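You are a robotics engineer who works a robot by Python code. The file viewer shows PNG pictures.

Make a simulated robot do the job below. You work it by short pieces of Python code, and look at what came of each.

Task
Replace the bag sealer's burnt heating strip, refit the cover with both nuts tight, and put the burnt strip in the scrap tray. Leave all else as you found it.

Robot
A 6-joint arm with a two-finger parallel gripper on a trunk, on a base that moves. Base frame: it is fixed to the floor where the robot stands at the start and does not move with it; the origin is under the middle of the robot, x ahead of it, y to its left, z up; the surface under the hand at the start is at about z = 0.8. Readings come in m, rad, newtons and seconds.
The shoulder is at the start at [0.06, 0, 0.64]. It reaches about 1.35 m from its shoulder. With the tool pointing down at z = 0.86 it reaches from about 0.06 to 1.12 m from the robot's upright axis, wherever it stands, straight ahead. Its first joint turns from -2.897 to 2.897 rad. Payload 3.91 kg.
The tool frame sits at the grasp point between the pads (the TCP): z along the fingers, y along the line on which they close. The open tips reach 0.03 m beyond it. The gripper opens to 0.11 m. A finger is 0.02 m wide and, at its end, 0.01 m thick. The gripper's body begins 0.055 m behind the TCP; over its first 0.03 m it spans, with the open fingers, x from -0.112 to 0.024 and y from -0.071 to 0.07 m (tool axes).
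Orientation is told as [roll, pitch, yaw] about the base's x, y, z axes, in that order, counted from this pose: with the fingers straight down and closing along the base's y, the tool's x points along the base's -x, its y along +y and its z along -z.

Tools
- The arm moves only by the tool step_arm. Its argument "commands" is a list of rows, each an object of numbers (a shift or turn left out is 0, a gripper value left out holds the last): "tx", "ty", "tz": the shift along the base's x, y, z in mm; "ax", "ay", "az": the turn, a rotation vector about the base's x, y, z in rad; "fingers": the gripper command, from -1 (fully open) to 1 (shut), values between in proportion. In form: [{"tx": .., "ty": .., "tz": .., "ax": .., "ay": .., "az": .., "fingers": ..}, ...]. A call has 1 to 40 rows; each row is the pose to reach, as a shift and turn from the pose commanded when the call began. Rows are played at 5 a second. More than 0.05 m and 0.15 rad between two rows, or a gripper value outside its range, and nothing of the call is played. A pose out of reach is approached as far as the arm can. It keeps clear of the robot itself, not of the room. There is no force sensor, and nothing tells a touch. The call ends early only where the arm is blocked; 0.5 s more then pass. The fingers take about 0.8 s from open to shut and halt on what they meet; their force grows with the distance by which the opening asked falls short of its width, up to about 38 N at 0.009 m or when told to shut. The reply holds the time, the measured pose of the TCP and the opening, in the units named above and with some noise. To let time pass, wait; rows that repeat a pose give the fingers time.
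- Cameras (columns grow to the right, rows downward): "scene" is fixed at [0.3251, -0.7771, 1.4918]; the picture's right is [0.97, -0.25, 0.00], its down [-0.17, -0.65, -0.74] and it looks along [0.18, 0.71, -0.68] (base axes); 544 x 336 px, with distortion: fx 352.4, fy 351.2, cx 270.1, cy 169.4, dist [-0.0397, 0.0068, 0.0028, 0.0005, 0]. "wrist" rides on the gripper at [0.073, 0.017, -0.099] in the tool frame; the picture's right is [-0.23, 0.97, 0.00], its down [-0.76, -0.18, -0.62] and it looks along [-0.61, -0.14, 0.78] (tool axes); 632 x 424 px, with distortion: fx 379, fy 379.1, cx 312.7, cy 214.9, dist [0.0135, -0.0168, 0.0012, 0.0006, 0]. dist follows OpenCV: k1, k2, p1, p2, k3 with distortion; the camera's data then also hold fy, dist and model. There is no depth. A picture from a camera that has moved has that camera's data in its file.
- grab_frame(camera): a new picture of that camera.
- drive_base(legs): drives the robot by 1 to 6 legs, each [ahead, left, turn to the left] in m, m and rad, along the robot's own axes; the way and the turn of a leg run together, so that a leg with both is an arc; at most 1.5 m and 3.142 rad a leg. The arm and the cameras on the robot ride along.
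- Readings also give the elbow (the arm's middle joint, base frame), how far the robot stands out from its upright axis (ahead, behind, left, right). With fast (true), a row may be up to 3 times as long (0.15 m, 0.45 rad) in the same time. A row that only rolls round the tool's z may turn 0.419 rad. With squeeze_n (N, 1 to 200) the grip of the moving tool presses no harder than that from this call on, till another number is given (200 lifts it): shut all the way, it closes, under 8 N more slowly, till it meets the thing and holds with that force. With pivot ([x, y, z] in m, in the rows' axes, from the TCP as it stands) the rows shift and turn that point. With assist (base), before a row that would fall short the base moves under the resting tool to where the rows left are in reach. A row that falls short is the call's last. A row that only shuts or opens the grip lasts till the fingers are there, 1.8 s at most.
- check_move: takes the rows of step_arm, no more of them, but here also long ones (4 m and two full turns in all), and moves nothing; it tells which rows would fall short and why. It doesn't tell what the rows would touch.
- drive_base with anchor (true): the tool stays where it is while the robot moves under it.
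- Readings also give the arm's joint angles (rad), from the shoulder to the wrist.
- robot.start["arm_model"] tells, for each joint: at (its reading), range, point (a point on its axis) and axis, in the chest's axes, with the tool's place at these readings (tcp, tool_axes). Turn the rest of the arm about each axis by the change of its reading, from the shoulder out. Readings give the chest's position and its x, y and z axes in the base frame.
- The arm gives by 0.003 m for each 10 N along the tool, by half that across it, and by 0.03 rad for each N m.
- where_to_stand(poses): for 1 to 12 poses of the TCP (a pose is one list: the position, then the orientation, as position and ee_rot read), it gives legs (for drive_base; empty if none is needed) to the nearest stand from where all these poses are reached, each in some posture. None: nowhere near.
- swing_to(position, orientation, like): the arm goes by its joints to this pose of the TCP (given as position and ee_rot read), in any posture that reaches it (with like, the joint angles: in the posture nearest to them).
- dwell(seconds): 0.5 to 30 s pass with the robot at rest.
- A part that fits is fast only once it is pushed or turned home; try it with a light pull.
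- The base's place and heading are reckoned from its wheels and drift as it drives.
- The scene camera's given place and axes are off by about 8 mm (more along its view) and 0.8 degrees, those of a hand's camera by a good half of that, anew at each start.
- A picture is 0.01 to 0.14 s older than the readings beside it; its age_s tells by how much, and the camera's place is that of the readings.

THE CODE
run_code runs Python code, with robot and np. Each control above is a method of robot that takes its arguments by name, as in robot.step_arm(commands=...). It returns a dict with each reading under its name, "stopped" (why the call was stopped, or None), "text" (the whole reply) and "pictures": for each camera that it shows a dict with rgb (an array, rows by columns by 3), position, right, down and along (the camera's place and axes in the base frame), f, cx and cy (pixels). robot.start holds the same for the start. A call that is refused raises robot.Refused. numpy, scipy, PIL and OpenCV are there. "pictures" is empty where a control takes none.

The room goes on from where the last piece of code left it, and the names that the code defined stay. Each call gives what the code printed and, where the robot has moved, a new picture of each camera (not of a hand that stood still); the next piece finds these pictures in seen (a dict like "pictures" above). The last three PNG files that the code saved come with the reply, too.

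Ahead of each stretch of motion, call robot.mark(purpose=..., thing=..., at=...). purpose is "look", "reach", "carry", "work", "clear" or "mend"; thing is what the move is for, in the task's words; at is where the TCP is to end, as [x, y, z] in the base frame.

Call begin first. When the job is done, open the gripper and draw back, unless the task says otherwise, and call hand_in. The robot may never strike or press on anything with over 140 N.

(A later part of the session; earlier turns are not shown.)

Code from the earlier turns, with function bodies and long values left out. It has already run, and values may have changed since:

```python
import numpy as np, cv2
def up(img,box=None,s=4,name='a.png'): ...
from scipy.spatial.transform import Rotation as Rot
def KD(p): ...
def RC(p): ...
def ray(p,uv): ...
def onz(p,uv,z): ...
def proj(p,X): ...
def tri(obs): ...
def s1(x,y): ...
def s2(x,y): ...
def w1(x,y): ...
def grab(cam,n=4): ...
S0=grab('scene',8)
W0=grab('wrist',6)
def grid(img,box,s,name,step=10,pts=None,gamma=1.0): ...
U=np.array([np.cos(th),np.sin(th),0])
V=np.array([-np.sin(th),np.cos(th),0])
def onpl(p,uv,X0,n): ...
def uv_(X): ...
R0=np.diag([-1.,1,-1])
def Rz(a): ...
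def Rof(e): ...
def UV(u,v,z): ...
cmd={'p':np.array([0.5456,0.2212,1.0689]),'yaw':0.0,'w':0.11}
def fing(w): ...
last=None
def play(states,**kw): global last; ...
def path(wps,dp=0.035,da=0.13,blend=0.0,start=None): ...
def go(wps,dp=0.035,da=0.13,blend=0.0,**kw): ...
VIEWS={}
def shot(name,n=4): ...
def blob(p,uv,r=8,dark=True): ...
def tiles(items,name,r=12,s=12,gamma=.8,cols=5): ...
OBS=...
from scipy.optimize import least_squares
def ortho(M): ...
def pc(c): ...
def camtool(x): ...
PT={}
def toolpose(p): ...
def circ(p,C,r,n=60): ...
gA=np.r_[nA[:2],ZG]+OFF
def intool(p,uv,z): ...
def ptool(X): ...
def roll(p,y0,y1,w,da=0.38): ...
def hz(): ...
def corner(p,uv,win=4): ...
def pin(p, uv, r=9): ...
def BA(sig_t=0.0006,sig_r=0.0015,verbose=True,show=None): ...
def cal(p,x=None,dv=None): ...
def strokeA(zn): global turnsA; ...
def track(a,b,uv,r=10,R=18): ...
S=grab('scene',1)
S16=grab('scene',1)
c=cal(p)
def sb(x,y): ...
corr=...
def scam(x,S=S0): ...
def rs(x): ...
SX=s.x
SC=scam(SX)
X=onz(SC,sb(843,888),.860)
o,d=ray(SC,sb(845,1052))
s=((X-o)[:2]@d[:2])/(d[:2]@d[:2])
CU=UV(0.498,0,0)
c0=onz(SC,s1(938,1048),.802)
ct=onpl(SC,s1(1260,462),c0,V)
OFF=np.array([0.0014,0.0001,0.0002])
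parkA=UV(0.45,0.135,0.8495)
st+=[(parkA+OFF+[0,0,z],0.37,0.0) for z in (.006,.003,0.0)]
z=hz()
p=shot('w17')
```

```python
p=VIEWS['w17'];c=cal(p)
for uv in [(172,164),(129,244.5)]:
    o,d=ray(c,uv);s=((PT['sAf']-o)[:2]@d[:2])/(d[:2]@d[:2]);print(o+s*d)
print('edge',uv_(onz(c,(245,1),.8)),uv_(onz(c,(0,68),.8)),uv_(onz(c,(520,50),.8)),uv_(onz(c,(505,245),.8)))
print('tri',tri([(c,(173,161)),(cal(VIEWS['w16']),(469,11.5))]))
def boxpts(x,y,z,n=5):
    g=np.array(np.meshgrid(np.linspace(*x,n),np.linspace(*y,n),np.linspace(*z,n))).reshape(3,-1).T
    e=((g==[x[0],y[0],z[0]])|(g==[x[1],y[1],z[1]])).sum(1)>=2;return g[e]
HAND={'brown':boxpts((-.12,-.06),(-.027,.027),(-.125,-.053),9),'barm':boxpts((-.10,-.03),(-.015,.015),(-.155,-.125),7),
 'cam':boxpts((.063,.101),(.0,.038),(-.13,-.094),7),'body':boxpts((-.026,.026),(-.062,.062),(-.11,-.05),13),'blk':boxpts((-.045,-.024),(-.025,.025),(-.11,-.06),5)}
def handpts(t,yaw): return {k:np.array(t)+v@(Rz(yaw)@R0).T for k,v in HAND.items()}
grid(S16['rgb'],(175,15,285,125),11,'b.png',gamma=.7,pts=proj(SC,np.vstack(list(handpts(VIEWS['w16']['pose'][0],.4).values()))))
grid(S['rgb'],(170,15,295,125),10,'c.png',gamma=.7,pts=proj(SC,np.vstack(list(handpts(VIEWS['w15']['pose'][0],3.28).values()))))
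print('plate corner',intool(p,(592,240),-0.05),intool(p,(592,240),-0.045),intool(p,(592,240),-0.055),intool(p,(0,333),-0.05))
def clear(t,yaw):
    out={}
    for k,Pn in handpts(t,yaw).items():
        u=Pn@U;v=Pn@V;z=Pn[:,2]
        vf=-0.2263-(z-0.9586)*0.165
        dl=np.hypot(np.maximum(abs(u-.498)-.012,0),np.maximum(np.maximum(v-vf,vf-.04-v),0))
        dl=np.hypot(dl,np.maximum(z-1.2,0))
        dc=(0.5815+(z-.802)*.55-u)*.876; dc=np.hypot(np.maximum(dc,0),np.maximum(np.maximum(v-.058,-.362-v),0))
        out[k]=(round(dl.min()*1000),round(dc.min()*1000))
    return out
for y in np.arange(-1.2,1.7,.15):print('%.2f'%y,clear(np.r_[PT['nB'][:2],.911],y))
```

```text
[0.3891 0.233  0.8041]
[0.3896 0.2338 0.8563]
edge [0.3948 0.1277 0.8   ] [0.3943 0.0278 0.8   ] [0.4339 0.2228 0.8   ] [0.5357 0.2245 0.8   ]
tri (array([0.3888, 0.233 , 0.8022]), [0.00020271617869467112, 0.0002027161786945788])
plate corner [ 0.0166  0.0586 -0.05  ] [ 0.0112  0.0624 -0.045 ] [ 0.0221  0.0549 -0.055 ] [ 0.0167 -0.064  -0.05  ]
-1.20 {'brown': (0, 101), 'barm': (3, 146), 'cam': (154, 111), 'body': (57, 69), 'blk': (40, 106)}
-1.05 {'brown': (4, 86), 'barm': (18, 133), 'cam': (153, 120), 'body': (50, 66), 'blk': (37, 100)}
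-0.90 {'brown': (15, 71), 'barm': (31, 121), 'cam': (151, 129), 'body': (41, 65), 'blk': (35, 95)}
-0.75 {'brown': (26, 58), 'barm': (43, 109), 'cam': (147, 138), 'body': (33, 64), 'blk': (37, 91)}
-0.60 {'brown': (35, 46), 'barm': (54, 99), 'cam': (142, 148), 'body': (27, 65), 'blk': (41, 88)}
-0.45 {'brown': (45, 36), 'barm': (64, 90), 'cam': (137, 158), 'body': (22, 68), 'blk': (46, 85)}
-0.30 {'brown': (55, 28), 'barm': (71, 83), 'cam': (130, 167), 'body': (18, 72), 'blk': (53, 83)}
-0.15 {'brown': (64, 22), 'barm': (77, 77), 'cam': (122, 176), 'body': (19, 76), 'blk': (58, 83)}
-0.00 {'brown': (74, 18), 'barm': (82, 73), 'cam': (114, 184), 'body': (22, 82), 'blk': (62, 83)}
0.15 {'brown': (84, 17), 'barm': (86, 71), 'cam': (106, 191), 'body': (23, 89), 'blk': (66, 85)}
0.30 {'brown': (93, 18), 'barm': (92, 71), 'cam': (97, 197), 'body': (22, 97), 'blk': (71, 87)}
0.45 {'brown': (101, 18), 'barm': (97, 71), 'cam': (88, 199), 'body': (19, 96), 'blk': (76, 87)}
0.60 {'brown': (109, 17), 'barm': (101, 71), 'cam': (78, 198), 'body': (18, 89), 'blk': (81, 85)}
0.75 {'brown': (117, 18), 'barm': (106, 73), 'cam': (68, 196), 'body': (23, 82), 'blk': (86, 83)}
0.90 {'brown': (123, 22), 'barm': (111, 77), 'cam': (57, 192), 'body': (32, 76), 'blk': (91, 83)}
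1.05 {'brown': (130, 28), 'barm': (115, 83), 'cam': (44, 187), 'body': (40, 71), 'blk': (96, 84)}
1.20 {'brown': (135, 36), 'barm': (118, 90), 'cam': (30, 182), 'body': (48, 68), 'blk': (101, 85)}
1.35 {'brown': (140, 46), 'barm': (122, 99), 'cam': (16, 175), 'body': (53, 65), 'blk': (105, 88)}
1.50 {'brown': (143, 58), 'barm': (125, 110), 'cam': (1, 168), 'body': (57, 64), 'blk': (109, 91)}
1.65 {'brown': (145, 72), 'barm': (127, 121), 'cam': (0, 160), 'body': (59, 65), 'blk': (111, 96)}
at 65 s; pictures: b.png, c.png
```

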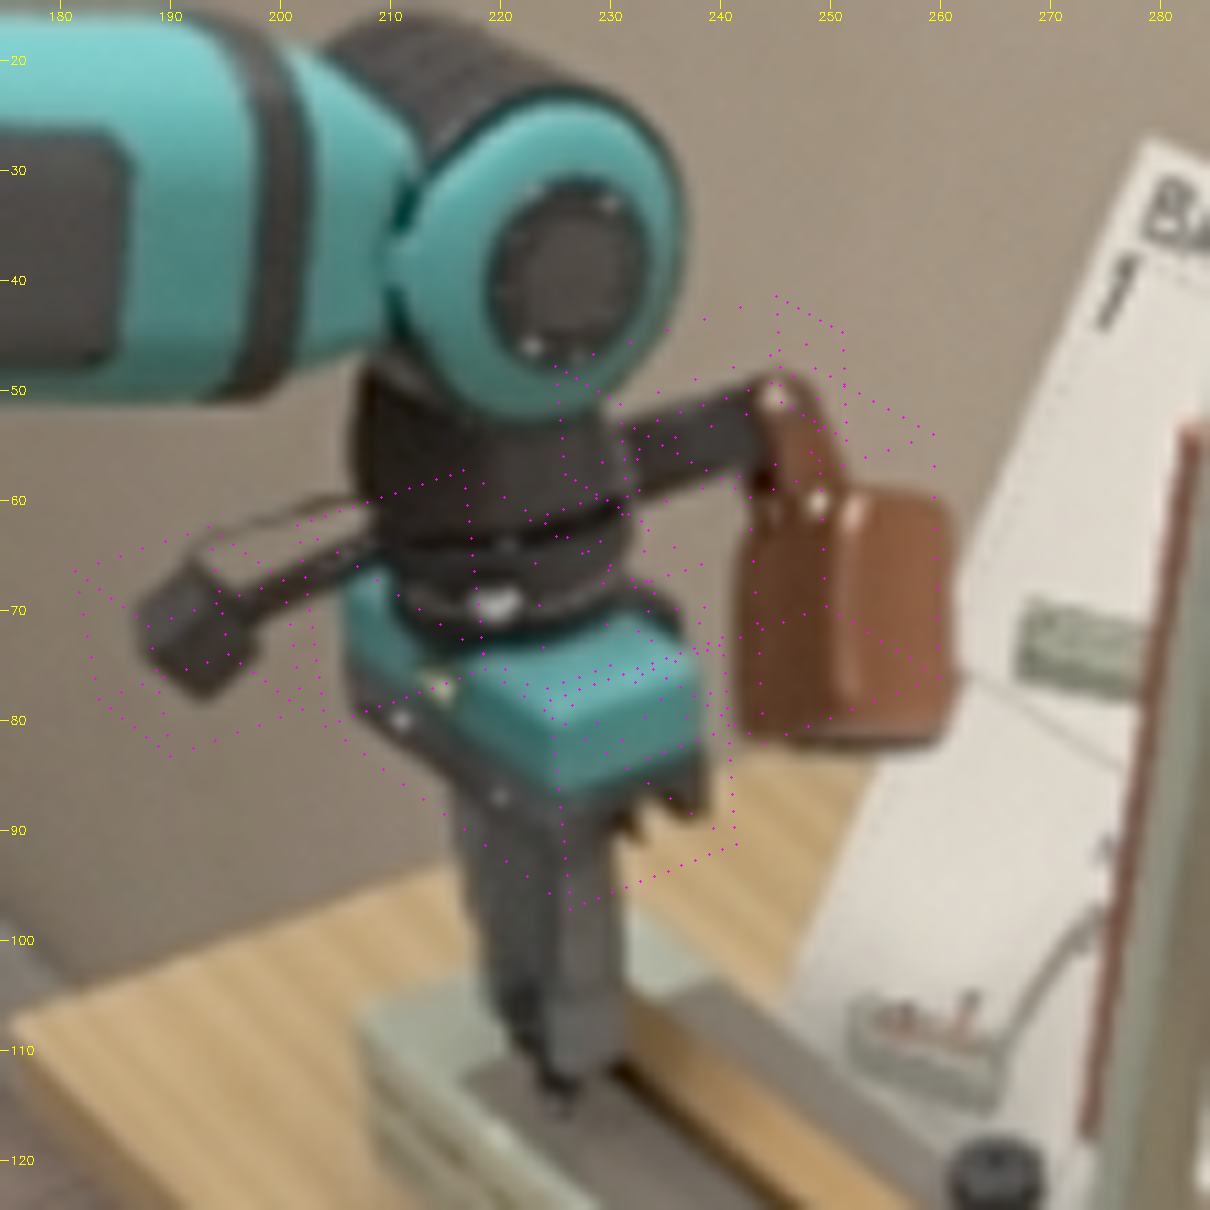

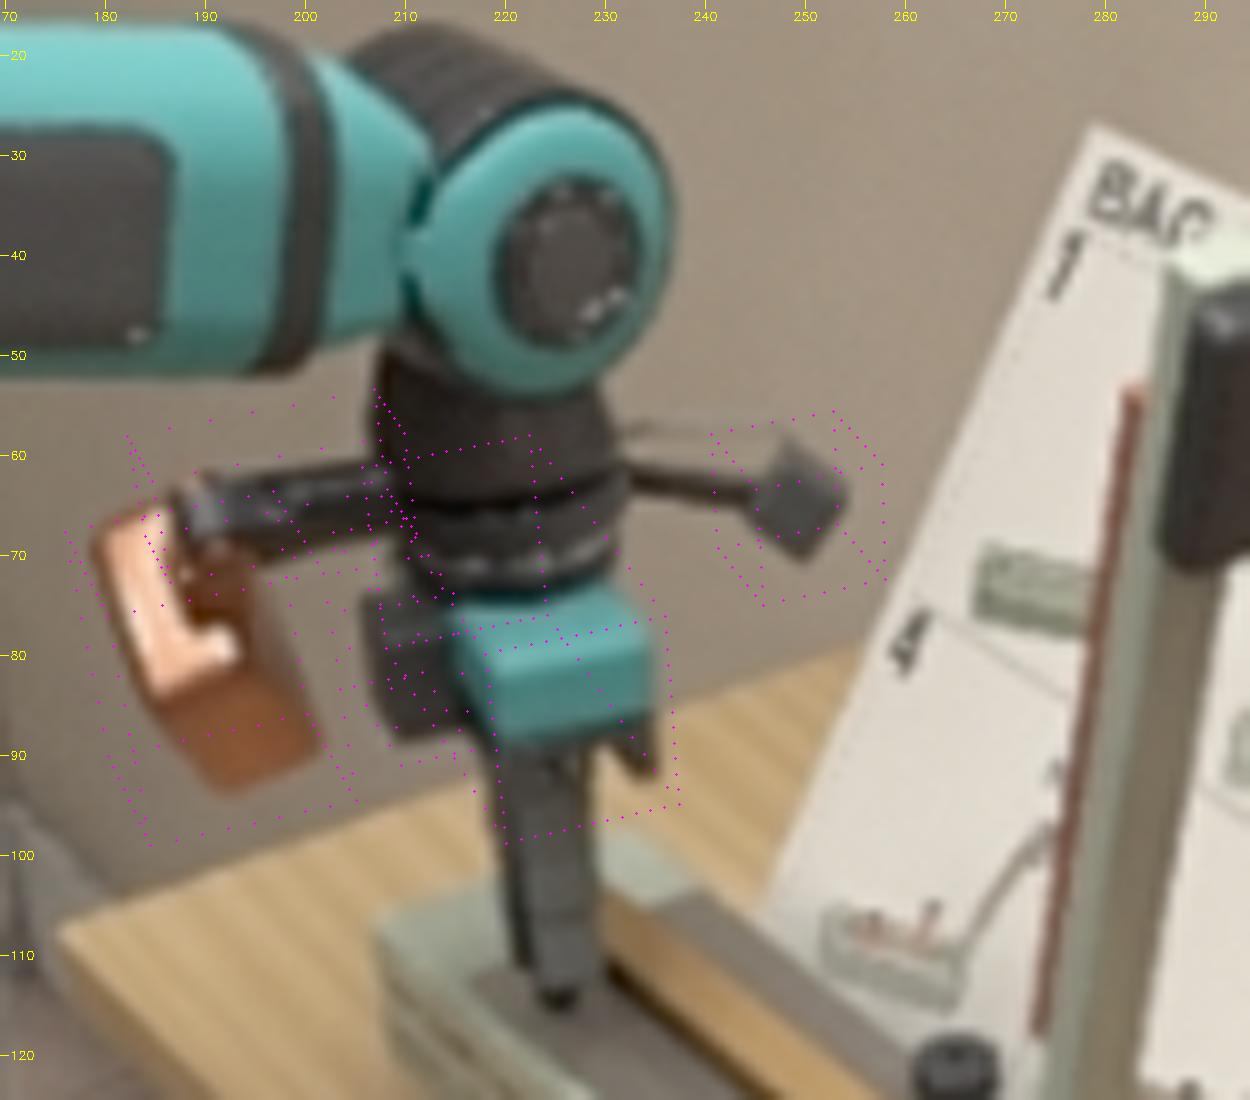

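```python
HAND['brown']=boxpts((-.12,-.06),(-.034,.022),(-.12,-.053),9)
HAND['cam']=boxpts((.066,.098),(.003,.036),(-.126,-.097),7)
def minclear(st):
    m={}
    for p,y,w in st:
        for k,(a,b) in clear(p,y).items(): m[k]=(min(a,m.get(k,(999,999))[0]),min(b,m.get(k,(999,999))[1]))
    return m
p0=cmd['p'].copy()
robot.mark(purpose='clear',thing='front cover nut',at=[float(x) for x in p0+[0,0,.06]])
st=[(p0,0.37,0.045),(p0,0.37,0.045)]+path([(p0+[0,0,.06],None,None)],dp=0.025,start=(p0,0.37,0.045))[:-1]
play(st);p=shot('w18',1)
nB=PT['nB'].copy();gB=np.r_[nB[:2],0.9105]+OFF
robot.mark(purpose='reach',thing='rear cover nut',at=[float(x) for x in gB])
st=path([(p0+[0,0,.11],0.3,None),(UV(0.505,-0.04,0.975),-0.65,None)],blend=0.8)
print(minclear(st));play(st);p=shot('w19')
grid(VIEWS['w18']['rgb'],(150,0,470,260),3,'b.png',step=20,gamma=.7)
grid(p['rgb'],(0,0,632,330),2.4,'a.png',step=20,gamma=.8)
```

```text
t 66.6 pos [0.3684, 0.2904, 0.9006] err mm [-3.2  1.1 -0.2] rot [0.002, 0.002, 0.368] yawcmd 0.370 w 0.0456 j7 0.384
{'brown': (83, 96), 'barm': (121, 148), 'cam': (263, 200), 'body': (144, 116), 'blk': (147, 140)}
t 69.2 pos [0.4843, 0.1469, 0.9761] err mm [-0.7  0.7  1.1] rot [0.003, -0.001, -0.649] yawcmd -0.650 w 0.0456 j7 0.981
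at 69 s; pictures: scene, wrist, b.png, a.png
```

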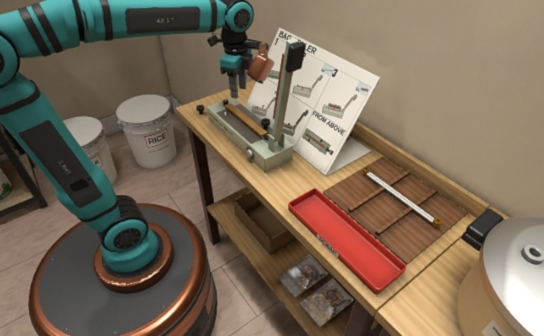

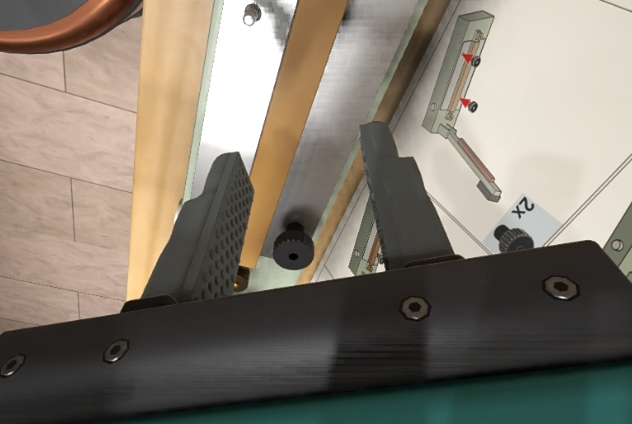

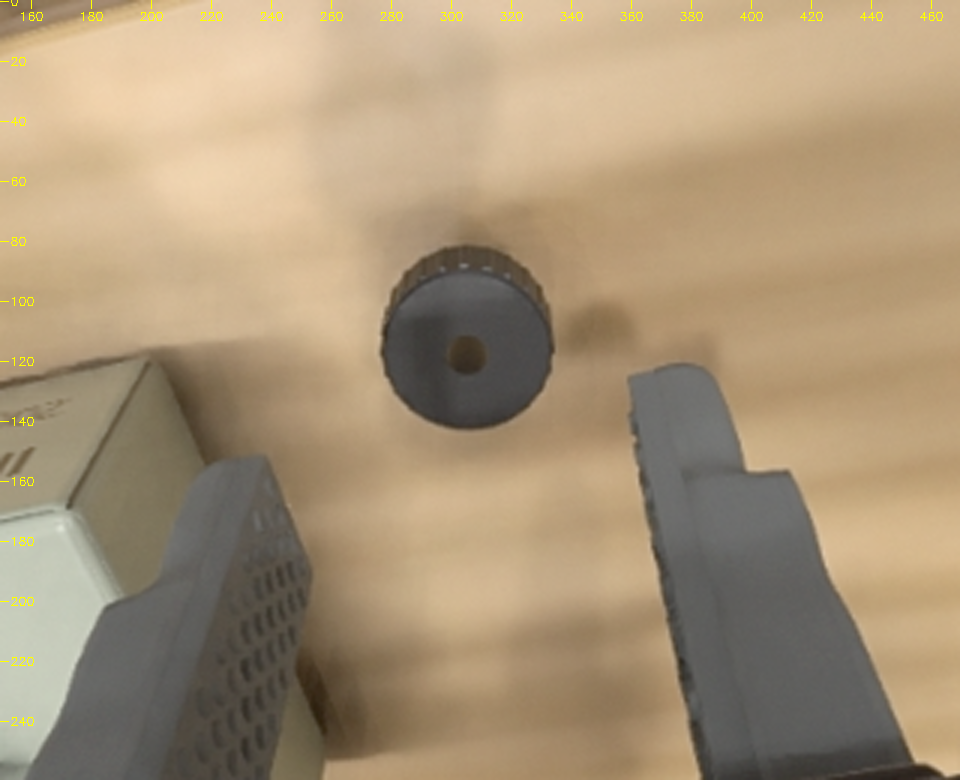

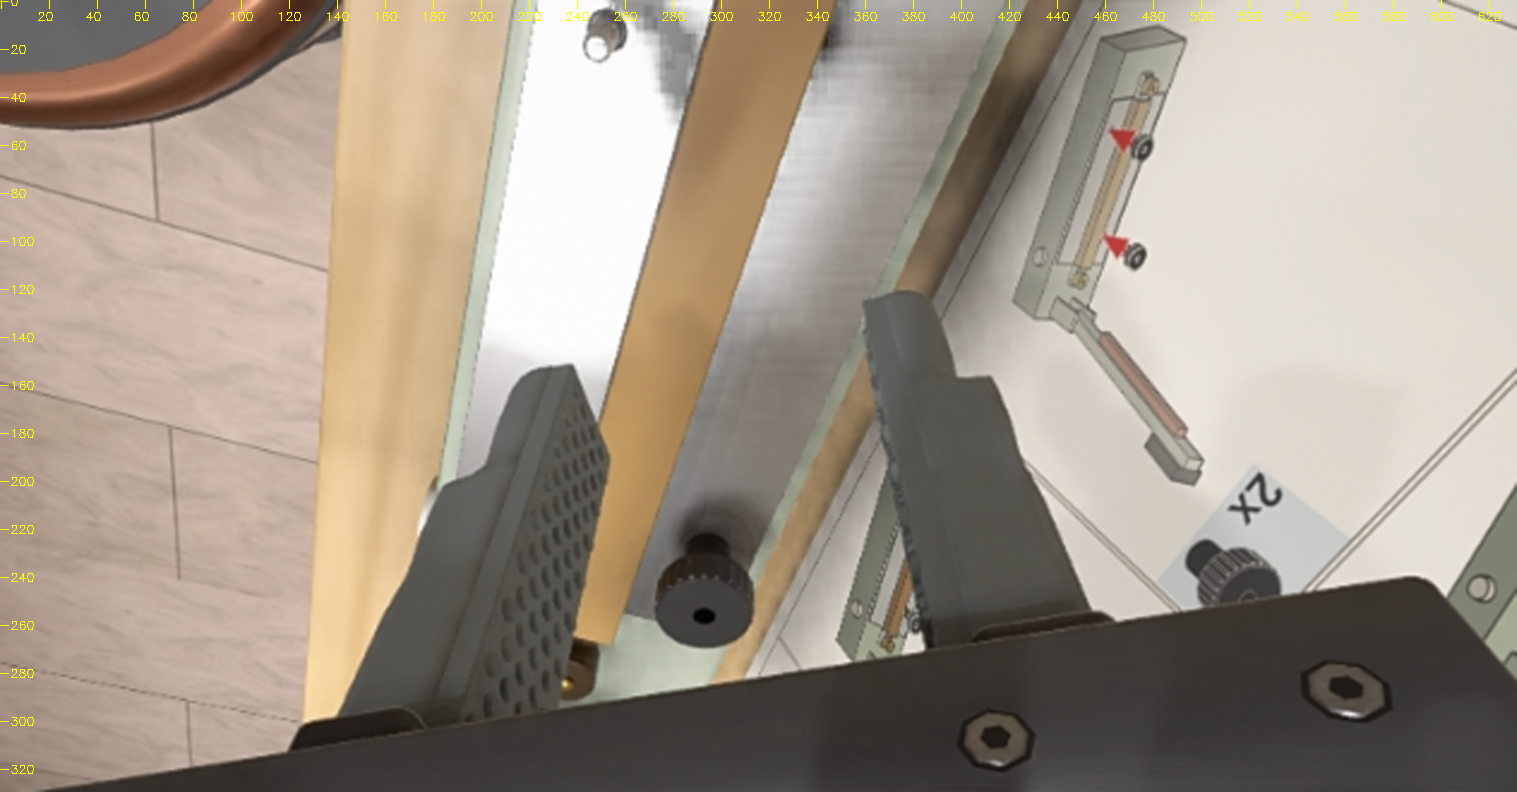

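```python
p=VIEWS['w19']
OBS['w19']={'nB':blob(p,(293,256),7),'rBb':(254.8,267.5)}
print(tri([(cal(p),(235.8,284.3)),(cal(W0),(27.7,103))]),tri([(cal(p),(254.8,267.5)),(cal(W0),(56.2,100.3))]))
c=cal(p);o,d=ray(c,(249,18.7));s=((PT['nA']-o)[:2]@d[:2])/(d[:2]@d[:2]);print('stud top',o+s*d)
BA(show=['w19'],verbose=False);print(PT['nB'])
nB=PT['nB'].copy();gB=np.r_[nB[:2],0.9105]+OFF
st=path([(np.r_[gB[:2],0.95]+0.01*V,-0.72,0.04),(np.r_[gB[:2],0.932],-0.75,0.04)],dp=0.028,blend=.5)
print(minclear(st));play(st);p=shot('w20');S20=grab('scene',1)
h=blob(p,proj(cal(p),PT['nB'])[0],11);print(h,onz(cal(p),h,.8908),PT['nB'],toolpose(p)[0])
grid(p['rgb'],(0,0,632,330),2.4,'a.png',step=20,gamma=.8)
grid(S20['rgb'],(215,15,335,150),9,'b.png',gamma=.7)
```

```text
(array([0.533 , 0.0025, 0.8832]), [0.00045596590376261636, 0.0004559659037624761]) (array([0.5379, 0.0191, 0.8752]), [0.0002845844617068732, 0.0002845844617068182])
stud top [0.4399 0.1577 0.8747]
[0.5445 0.0582 0.8897]
{'brown': (22, 70), 'barm': (46, 118), 'cam': (155, 151), 'body': (36, 73), 'blk': (40, 100)}
t 71.1 pos [0.545, 0.06, 0.9345] err mm [-0.9  1.7  2.5] rot [-0.026, -0.012, -0.728] yawcmd -0.750 w 0.0404 j7 0.867
[302.8272 144.0757] [0.5442 0.058  0.8908] [0.5445 0.0582 0.8897] [0.5451 0.0592 0.9339]
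at 71 s; pictures: scene, wrist, a.png, b.png
```

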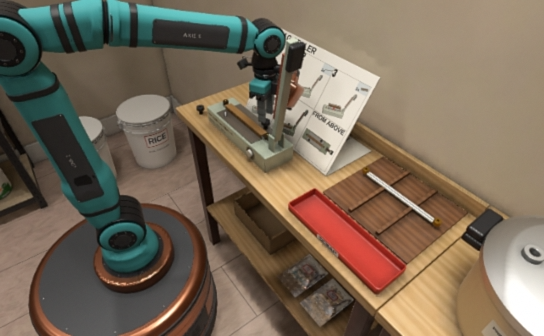

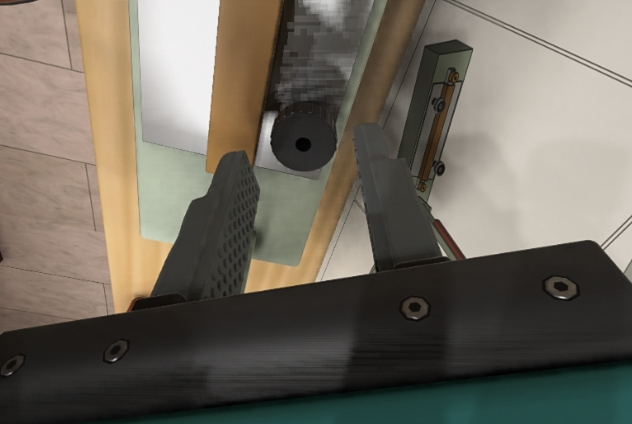

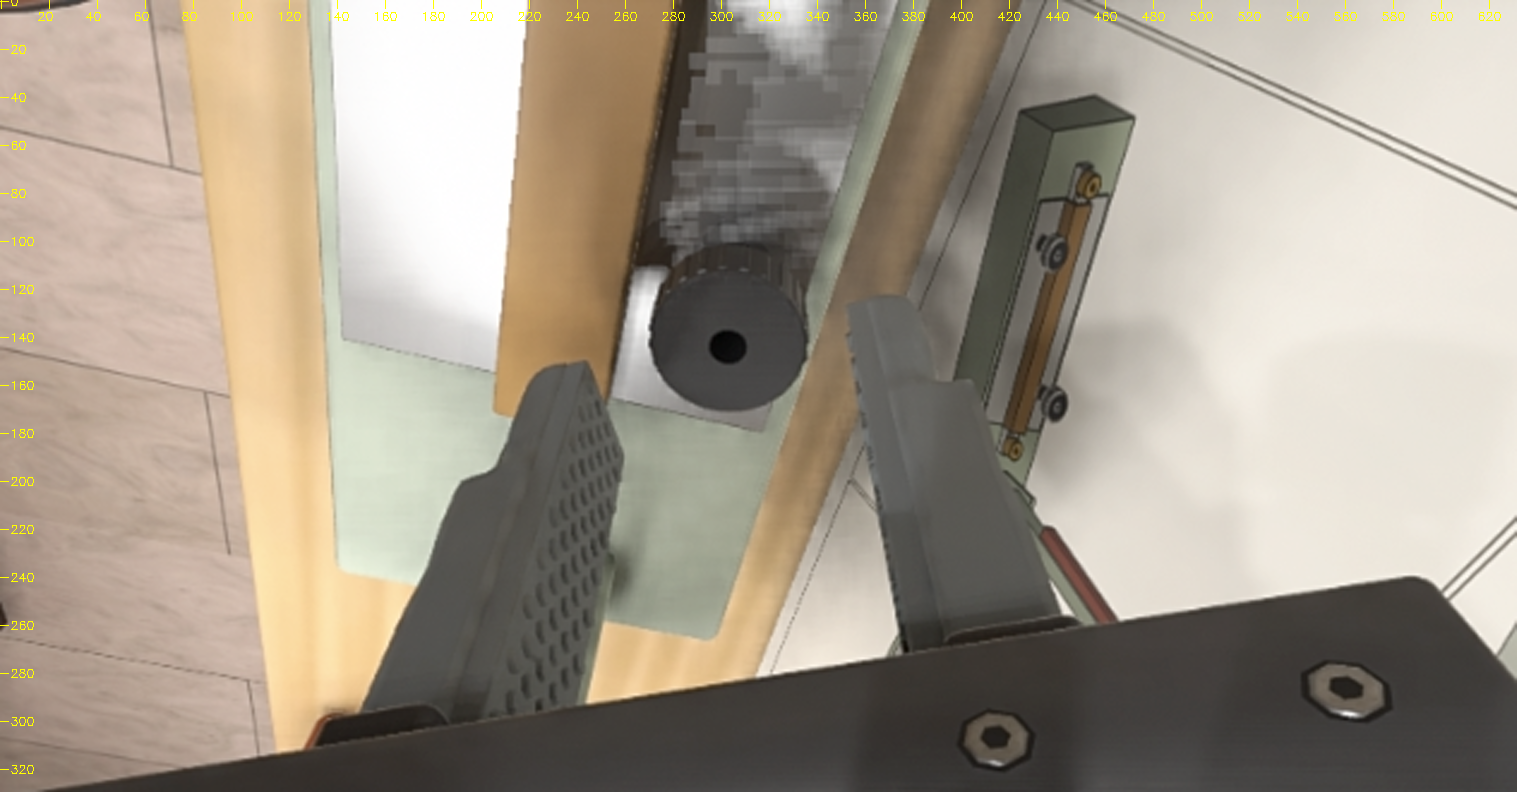

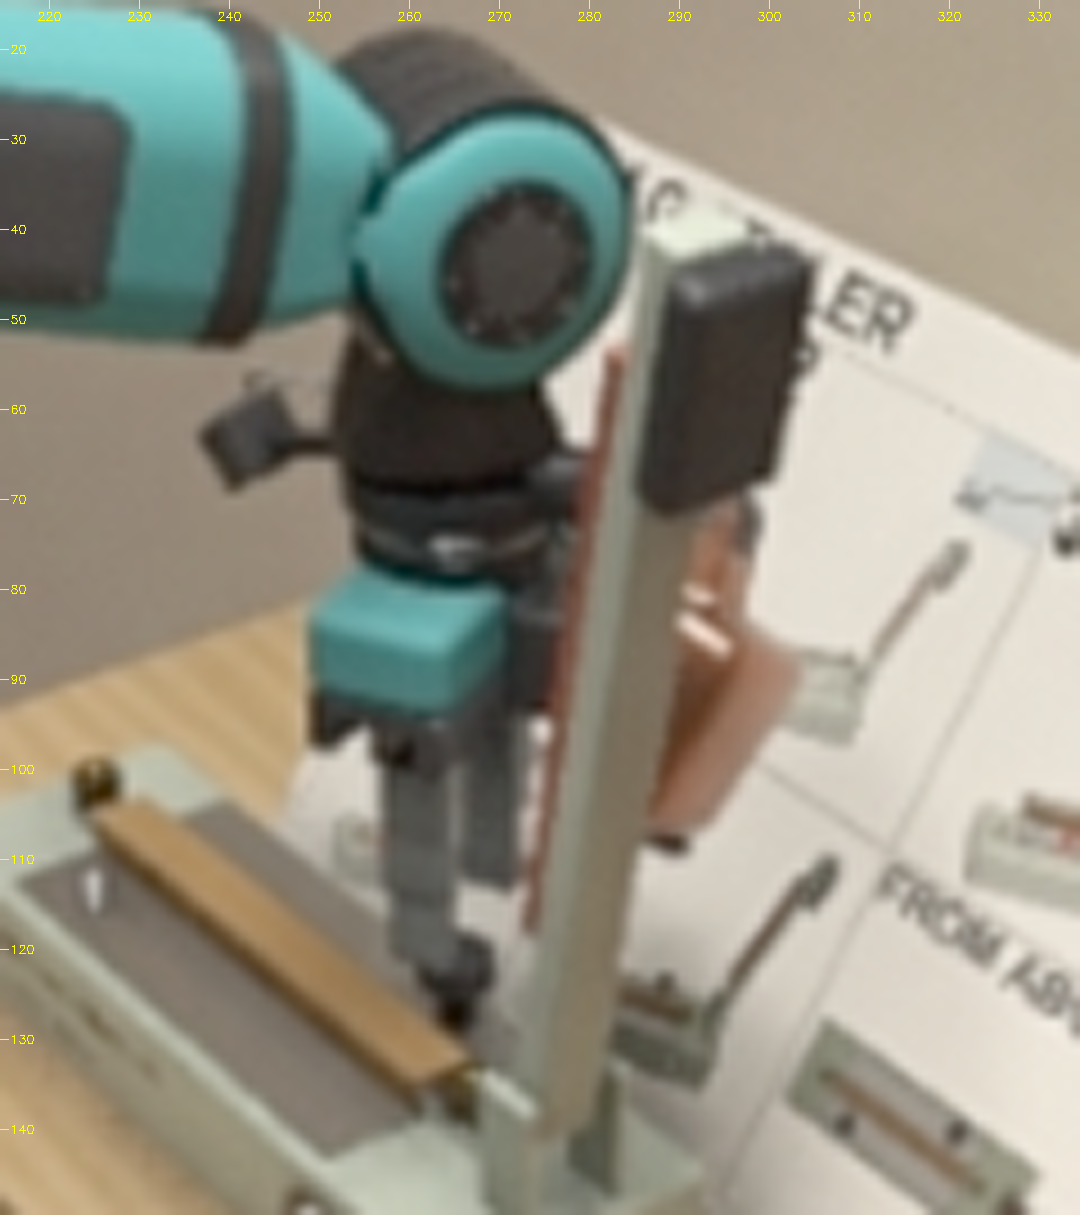

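```python
print(last['text'])
for n,uv in [('lever top',(296,45)),('handle bot',(288,70)),('hinge',(274,148)),('corner',(265,159)),('left',(208,107)),('pin',(225,101)),('cardR',(378,77)),('cardB',(326,173))]:
    print(n,track(S0,S20,uv,4,5)[0]-uv)
t,Rt=toolpose(VIEWS['w20'])
grid(S20['rgb'],(215,15,335,150),9,'b.png',gamma=.7,pts=proj(SC,np.vstack([t+v@Rt.T for v in [HAND['brown']]])))
for n,uv in [('cBf',(142,140.7)),('cBb',(318,179.5)),('rBf',(205.3,171.3)),('sBf',(139.5,237)),('sBb',(297,266))]:
    print(n,uv_(onz(cal(VIEWS['w20']),uv,{'c':.8613,'r':.876,'s':.857}[n[0]])))
```

```text
t: 71.1
position: [0.545, 0.06, 0.9345]
ee_rot: [-0.026, -0.012, -0.728]
grip_width: 0.0404
joint angles: [-0.133, -0.168, 0.0, 1.99, -0.028, 1.328, 0.867]
elbow: [0.0092, -0.0022, 1.2318]
joints allow a turn about the tool's z of: [2.094, -3.84]
robot x, y, heading: [0.0023, 0.0001, -0.001]
stands out: [0.641, 0.305, 0.305, 0.305]
chest position: [0.0614, 0.001, 0.6393]
chest axes: [[1.0, 0.0, -0.0024], [0.0, 1.0, -0.0009], [0.0024, 0.0009, 1.0]]
lever top [-0.1509  0.0261]
handle bot [0.1059 0.0736]
hinge [-0.5504 -0.4375]
corner [0.2049 0.0195]
left [0.4415 0.0466]
pin [-0.031   0.0172]
cardR [-0.0202 -0.012 ]
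cardB [ 0.0265 -0.014 ]
cBf [ 0.4508 -0.1782  0.8613]
cBb [ 0.5432 -0.1782  0.8613]
rBf [ 0.4862 -0.1782  0.876 ]
sBf [ 0.4452 -0.252   0.857 ]
sBb [ 0.5475 -0.2517  0.857 ]
at 71 s; pictures: b.png
```

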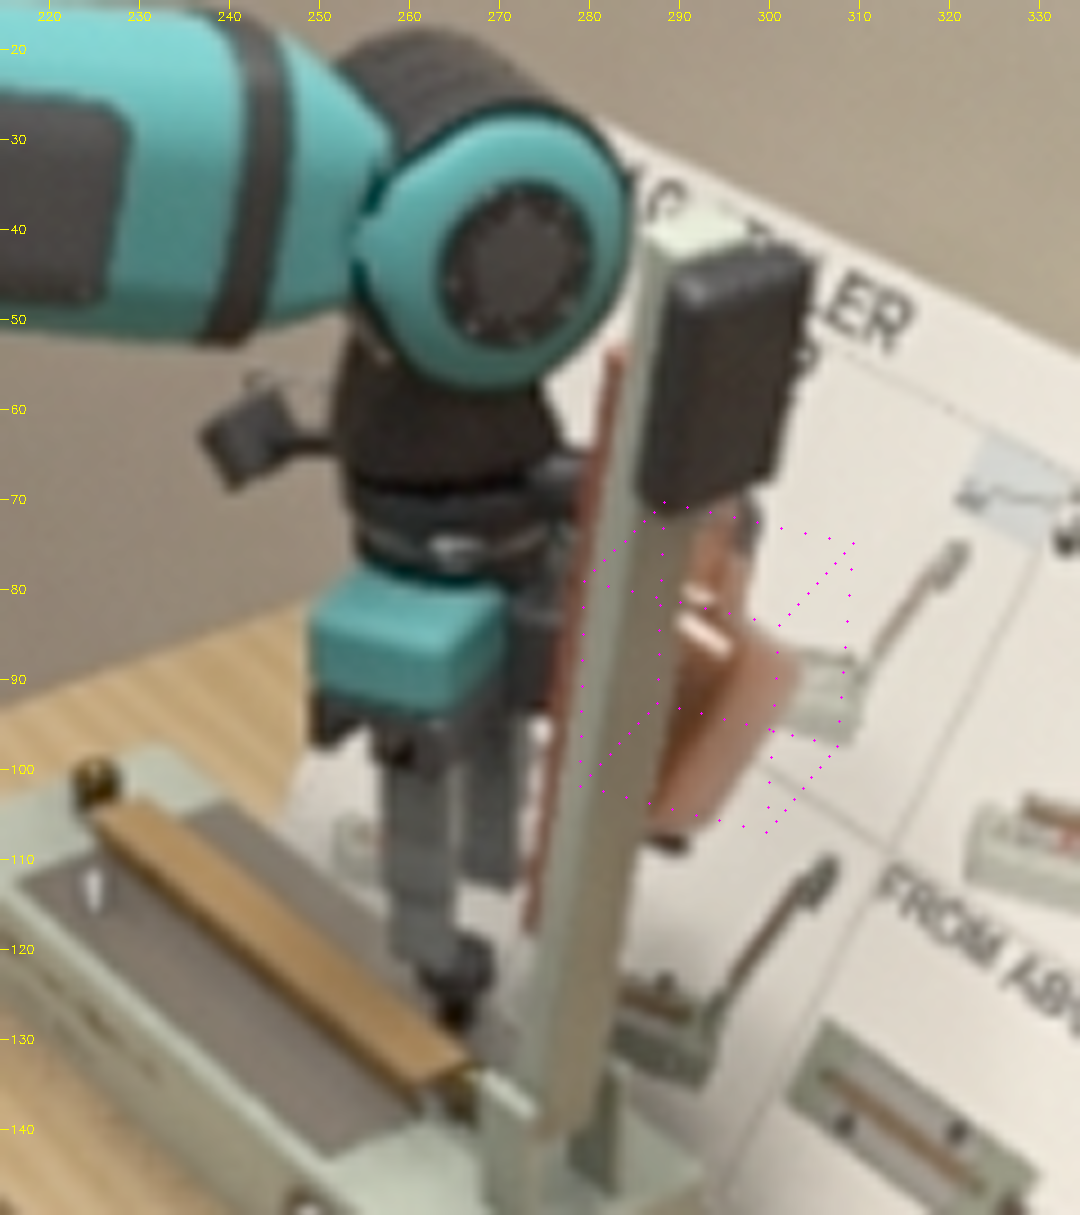

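```python
SV=[(S0,VIEWS['w0']['pose']),(S16,VIEWS['w16']['pose']),(S,VIEWS['w15']['pose']),(S20,toolpose(VIEWS['w20']))]
# silhouette polygons of the unit's housing, read off the enlargements
def g_(x0,y0,s,l): return np.array([(x0+x/s-.5,y0+y/s-.5) for x,y in l])
sil=[g_(190,0,10,[(822,235),(835,258),(930,290),(988,280),(1032,45),(1010,18),(935,5),(880,60),(850,110)]),
     g_(175,15,11,[(735,560),(738,730),(800,752),(935,750),(955,710),(958,510),(930,488),(850,483),(760,510)]),
     g_(170,15,10,[(92,545),(130,665),(160,715),(225,797),(322,752),(320,735),(255,555),(165,505),(110,520)]),
     g_(215,15,9,[(802,680),(785,645),(705,830),(680,852),(650,850)])]
def boxc(z):
    c=z[:3];R=Rot.from_rotvec(z[3:6]).as_matrix();h=z[6:9]
    return c+(np.array([[a,b,d] for a in(-1,1) for b in(-1,1) for d in(-1,1)])*h)@R.T
def rs(z):
    o=[]
    for i,((im,(t,Rt)),s) in enumerate(zip(SV,sil)):
        q=proj(SC,t+boxc(z)@Rt.T)
        angs=np.linspace(0,2*np.pi,16,endpoint=False) if i<3 else np.radians([-20,0,20,45,70,90])
        Dd=np.c_[np.cos(angs),np.sin(angs)];o+=list((q@Dd.T).max(0)-(s@Dd.T).max(0)-.5)
    return np.r_[o,z[3:6]*.5]
s=least_squares(rs,np.r_[-.09,-.02,-.08,0,.2,0,.02,.02,.03],x_scale=.01);zb=s.x;print(zb,np.std(s.fun));print(boxc(zb))
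R_=Rot.from_rotvec(zb[3:6]).as_matrix()
HAND['brown']=zb[:3]+boxpts((-1,1),(-1,1),(-1,1),9)*(zb[6:9]+.002)@R_.T
HAND['barm']=boxpts((-.10,-.03),(-.045,.005),(-.15,-.115),7)
for y in np.arange(-0.9,1.7,.15):print('%.2f'%y,clear(np.r_[PT['nB'][:2],.911],y))
print(clear(np.r_[PT['nB'][:2],.932],-.75))
t,Rt=SV[3][1];grid(S20['rgb'],(215,15,335,150),6,'b.png',gamma=.7,pts=proj(SC,t+HAND['brown']@Rt.T))
t,Rt=SV[1][1];grid(S16['rgb'],(175,15,285,125),7,'c.png',gamma=.7,pts=proj(SC,t+HAND['brown']@Rt.T))
```

```text
[-0.0874 -0.0301 -0.0789  0.4391  0.3682  0.1017  0.0171  0.0275  0.0323] 0.7071143627471408
[[-0.1147 -0.0451 -0.1124]
 [-0.0909 -0.0707 -0.0582]
 [-0.1157  0.0045 -0.0886]
 [-0.0918 -0.0211 -0.0344]
 [-0.083  -0.0391 -0.1235]
 [-0.0592 -0.0647 -0.0693]
 [-0.084   0.0105 -0.0997]
 [-0.0601 -0.0151 -0.0455]]
-0.90 {'brown': (0, 106), 'barm': (1, 124), 'cam': (155, 133), 'body': (41, 64), 'blk': (35, 95)}
-0.75 {'brown': (0, 91), 'barm': (12, 112), 'cam': (152, 142), 'body': (33, 64), 'blk': (37, 91)}
-0.60 {'brown': (0, 78), 'barm': (23, 101), 'cam': (147, 152), 'body': (27, 65), 'blk': (41, 88)}
-0.45 {'brown': (8, 67), 'barm': (33, 92), 'cam': (141, 162), 'body': (22, 68), 'blk': (46, 85)}
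-0.30 {'brown': (21, 57), 'barm': (40, 83), 'cam': (134, 171), 'body': (18, 71), 'blk': (53, 83)}
-0.15 {'brown': (34, 49), 'barm': (46, 76), 'cam': (127, 180), 'body': (19, 76), 'blk': (58, 83)}
0.00 {'brown': (47, 43), 'barm': (51, 71), 'cam': (119, 188), 'body': (22, 82), 'blk': (62, 83)}
0.15 {'brown': (59, 38), 'barm': (58, 68), 'cam': (110, 195), 'body': (23, 89), 'blk': (66, 85)}
0.30 {'brown': (72, 34), 'barm': (65, 67), 'cam': (101, 201), 'body': (22, 96), 'blk': (71, 87)}
0.45 {'brown': (84, 31), 'barm': (73, 64), 'cam': (92, 204), 'body': (19, 96), 'blk': (76, 87)}
0.60 {'brown': (95, 31), 'barm': (81, 60), 'cam': (82, 203), 'body': (18, 89), 'blk': (81, 85)}
0.75 {'brown': (106, 28), 'barm': (89, 58), 'cam': (72, 200), 'body': (23, 82), 'blk': (86, 83)}
0.90 {'brown': (116, 24), 'barm': (97, 59), 'cam': (60, 197), 'body': (32, 76), 'blk': (91, 83)}
1.05 {'brown': (125, 23), 'barm': (105, 61), 'cam': (47, 192), 'body': (41, 71), 'blk': (96, 83)}
1.20 {'brown': (132, 24), 'barm': (112, 66), 'cam': (33, 187), 'body': (48, 68), 'blk': (101, 85)}
1.35 {'brown': (137, 28), 'barm': (118, 73), 'cam': (19, 180), 'body': (53, 65), 'blk': (105, 88)}
1.50 {'brown': (140, 34), 'barm': (123, 81), 'cam': (4, 173), 'body': (57, 64), 'blk': (109, 91)}
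1.65 {'brown': (142, 41), 'barm': (125, 91), 'cam': (0, 165), 'body': (59, 65), 'blk': (111, 96)}
{'brown': (0, 102), 'barm': (14, 123), 'cam': (155, 153), 'body': (36, 74), 'blk': (40, 101)}
at 71 s; pictures: b.png, c.png
```

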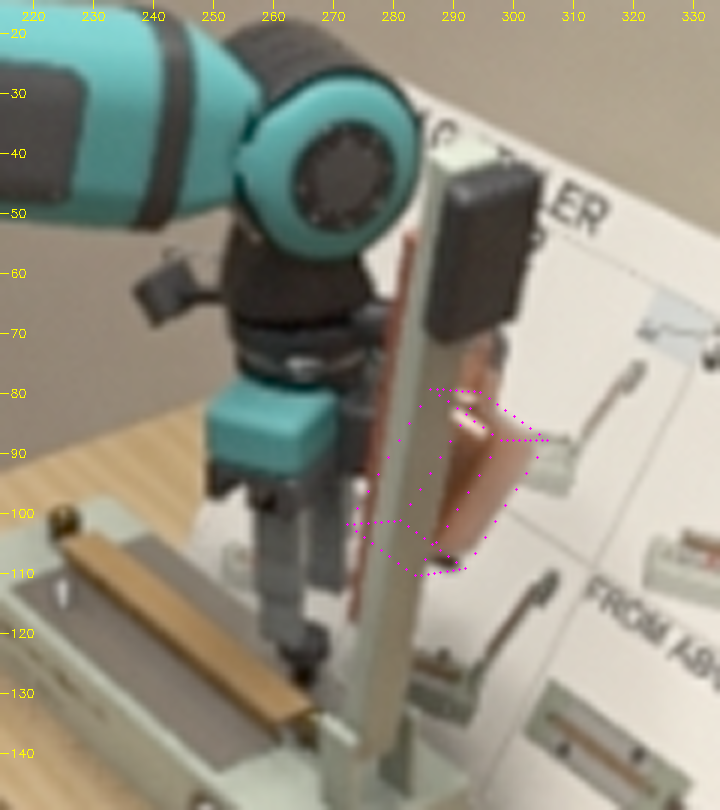

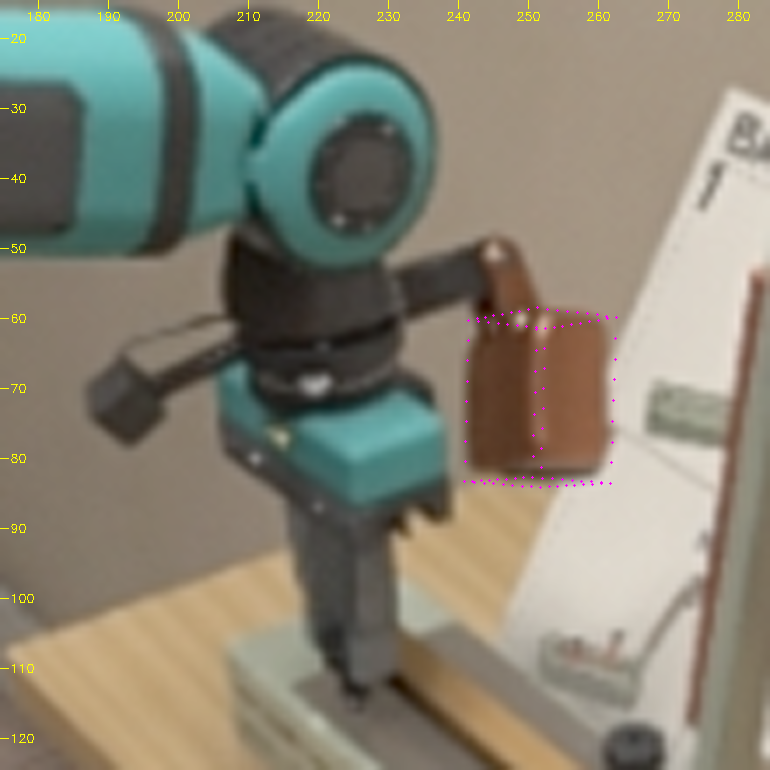

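```python
robot.mark(purpose='mend',thing='rear cover nut',at=[float(x) for x in np.r_[gB[:2],0.928]])
go([(np.r_[gB[:2],0.932],-0.55,0.04),(np.r_[gB[:2],0.928],-0.45,0.04)],da=0.1)
p=shot('w21');S21=grab('scene',1)
h=blob(p,proj(cal(p),PT['nB'])[0],11);print(h,onz(cal(p),h,.8908),PT['nB'],toolpose(p)[0])
for n,uv in [('lever top',(296,45)),('handle bot',(288,70)),('hinge',(274,148)),('corner',(265,159)),('left',(208,107)),('pin',(225,101))]:
    print(n,track(S0,S21,uv,4,5)[0]-uv)
grid(p['rgb'],(0,0,632,330),2.4,'a.png',step=20,gamma=.8)
```

```text
t 72.7 pos [0.5439, 0.0588, 0.9268] err mm [-2.   0.5 -1.2] rot [-0.006, 0.004, -0.449] yawcmd -0.450 w 0.0404 j7 0.572
[303.3827 151.4036] [0.5435 0.0585 0.8908] [0.5445 0.0582 0.8897] [0.5443 0.0582 0.927 ]
lever top [-0.1616  0.0307]
handle bot [-0.0184  0.0504]
hinge [-0.378  -0.3347]
corner [0.164  0.0479]
left [0.5042 0.1259]
pin [-0.0185  0.0031]
at 73 s; pictures: scene, wrist, a.png
```

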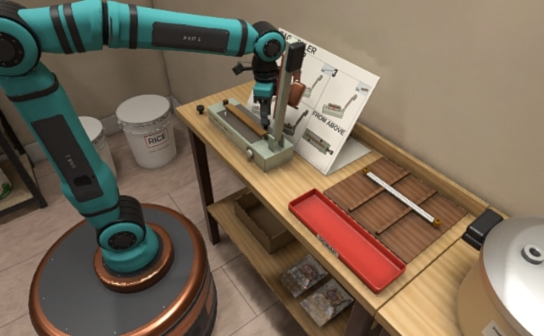

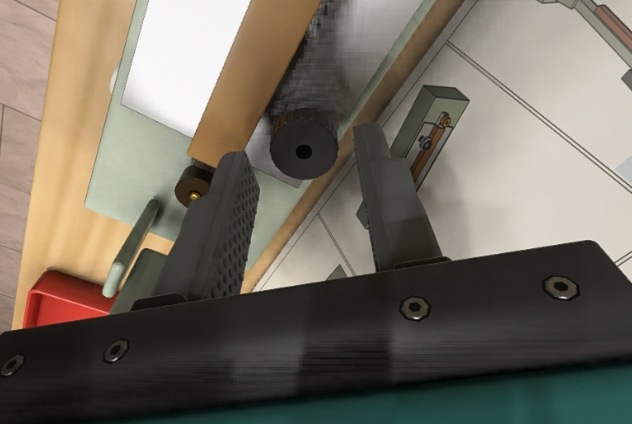

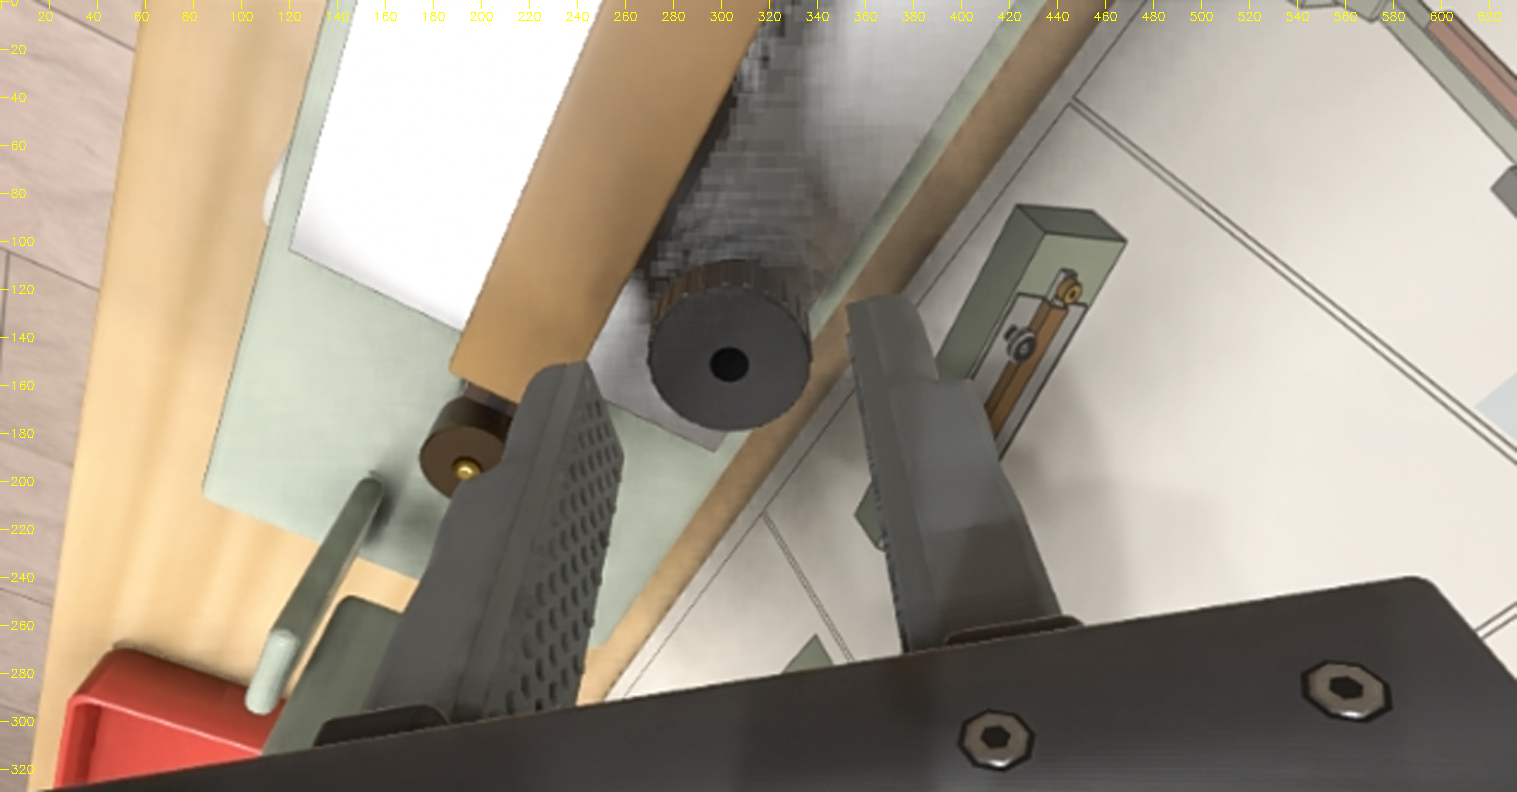

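```python
gB=np.array([0.5452,0.0585,0.9112])
robot.mark(purpose='reach',thing='rear cover nut',at=[float(x) for x in gB])
st=path([(gB,-0.43,0.036)],dp=0.01);st+=[(gB,-0.43,0.0)]
play(st);p=shot('w22');h=blob(p,(302,174),12);print(h,intool(p,h,.0203),toolpose(p)[0])
ok=abs(intool(p,h,.0203)[0])<0.0015 and np.abs(p['rot'][:2]).max()<0.012
if ok:
    robot.mark(purpose='work',thing='rear cover nut',at=[float(x) for x in gB])
    play(roll(gB,-0.43,1.3,0.0,0.2));p=shot('w23');print(blob(p,(302,174),12),toolpose(p)[0]);S23=grab('scene',1)
    grid(S23['rgb'],(215,15,335,150),9,'b.png',gamma=.7)
grid(p['rgb'],(0,0,632,330),2.4,'a.png',step=20,gamma=.8)
```

```text
t 74.8 pos [0.5432, 0.0575, 0.9101] err mm [-2.  -1.  -1.1] rot [0.002, -0.001, -0.433] yawcmd -0.430 w 0.0259 j7 0.553
[302.5942 174.7611] [-0.0005 -0.0002  0.0203] [0.5438 0.058  0.9105]
t 77.2 pos [0.5433, 0.0575, 0.9103] err mm [-1.9 -1.  -0.9] rot [0.002, 0.001, 1.298] yawcmd 1.300 w 0.0258 j7 -1.178
[302.6001 174.8176] [0.5433 0.0577 0.9102]
at 77 s; pictures: scene, wrist, b.png, a.png
```

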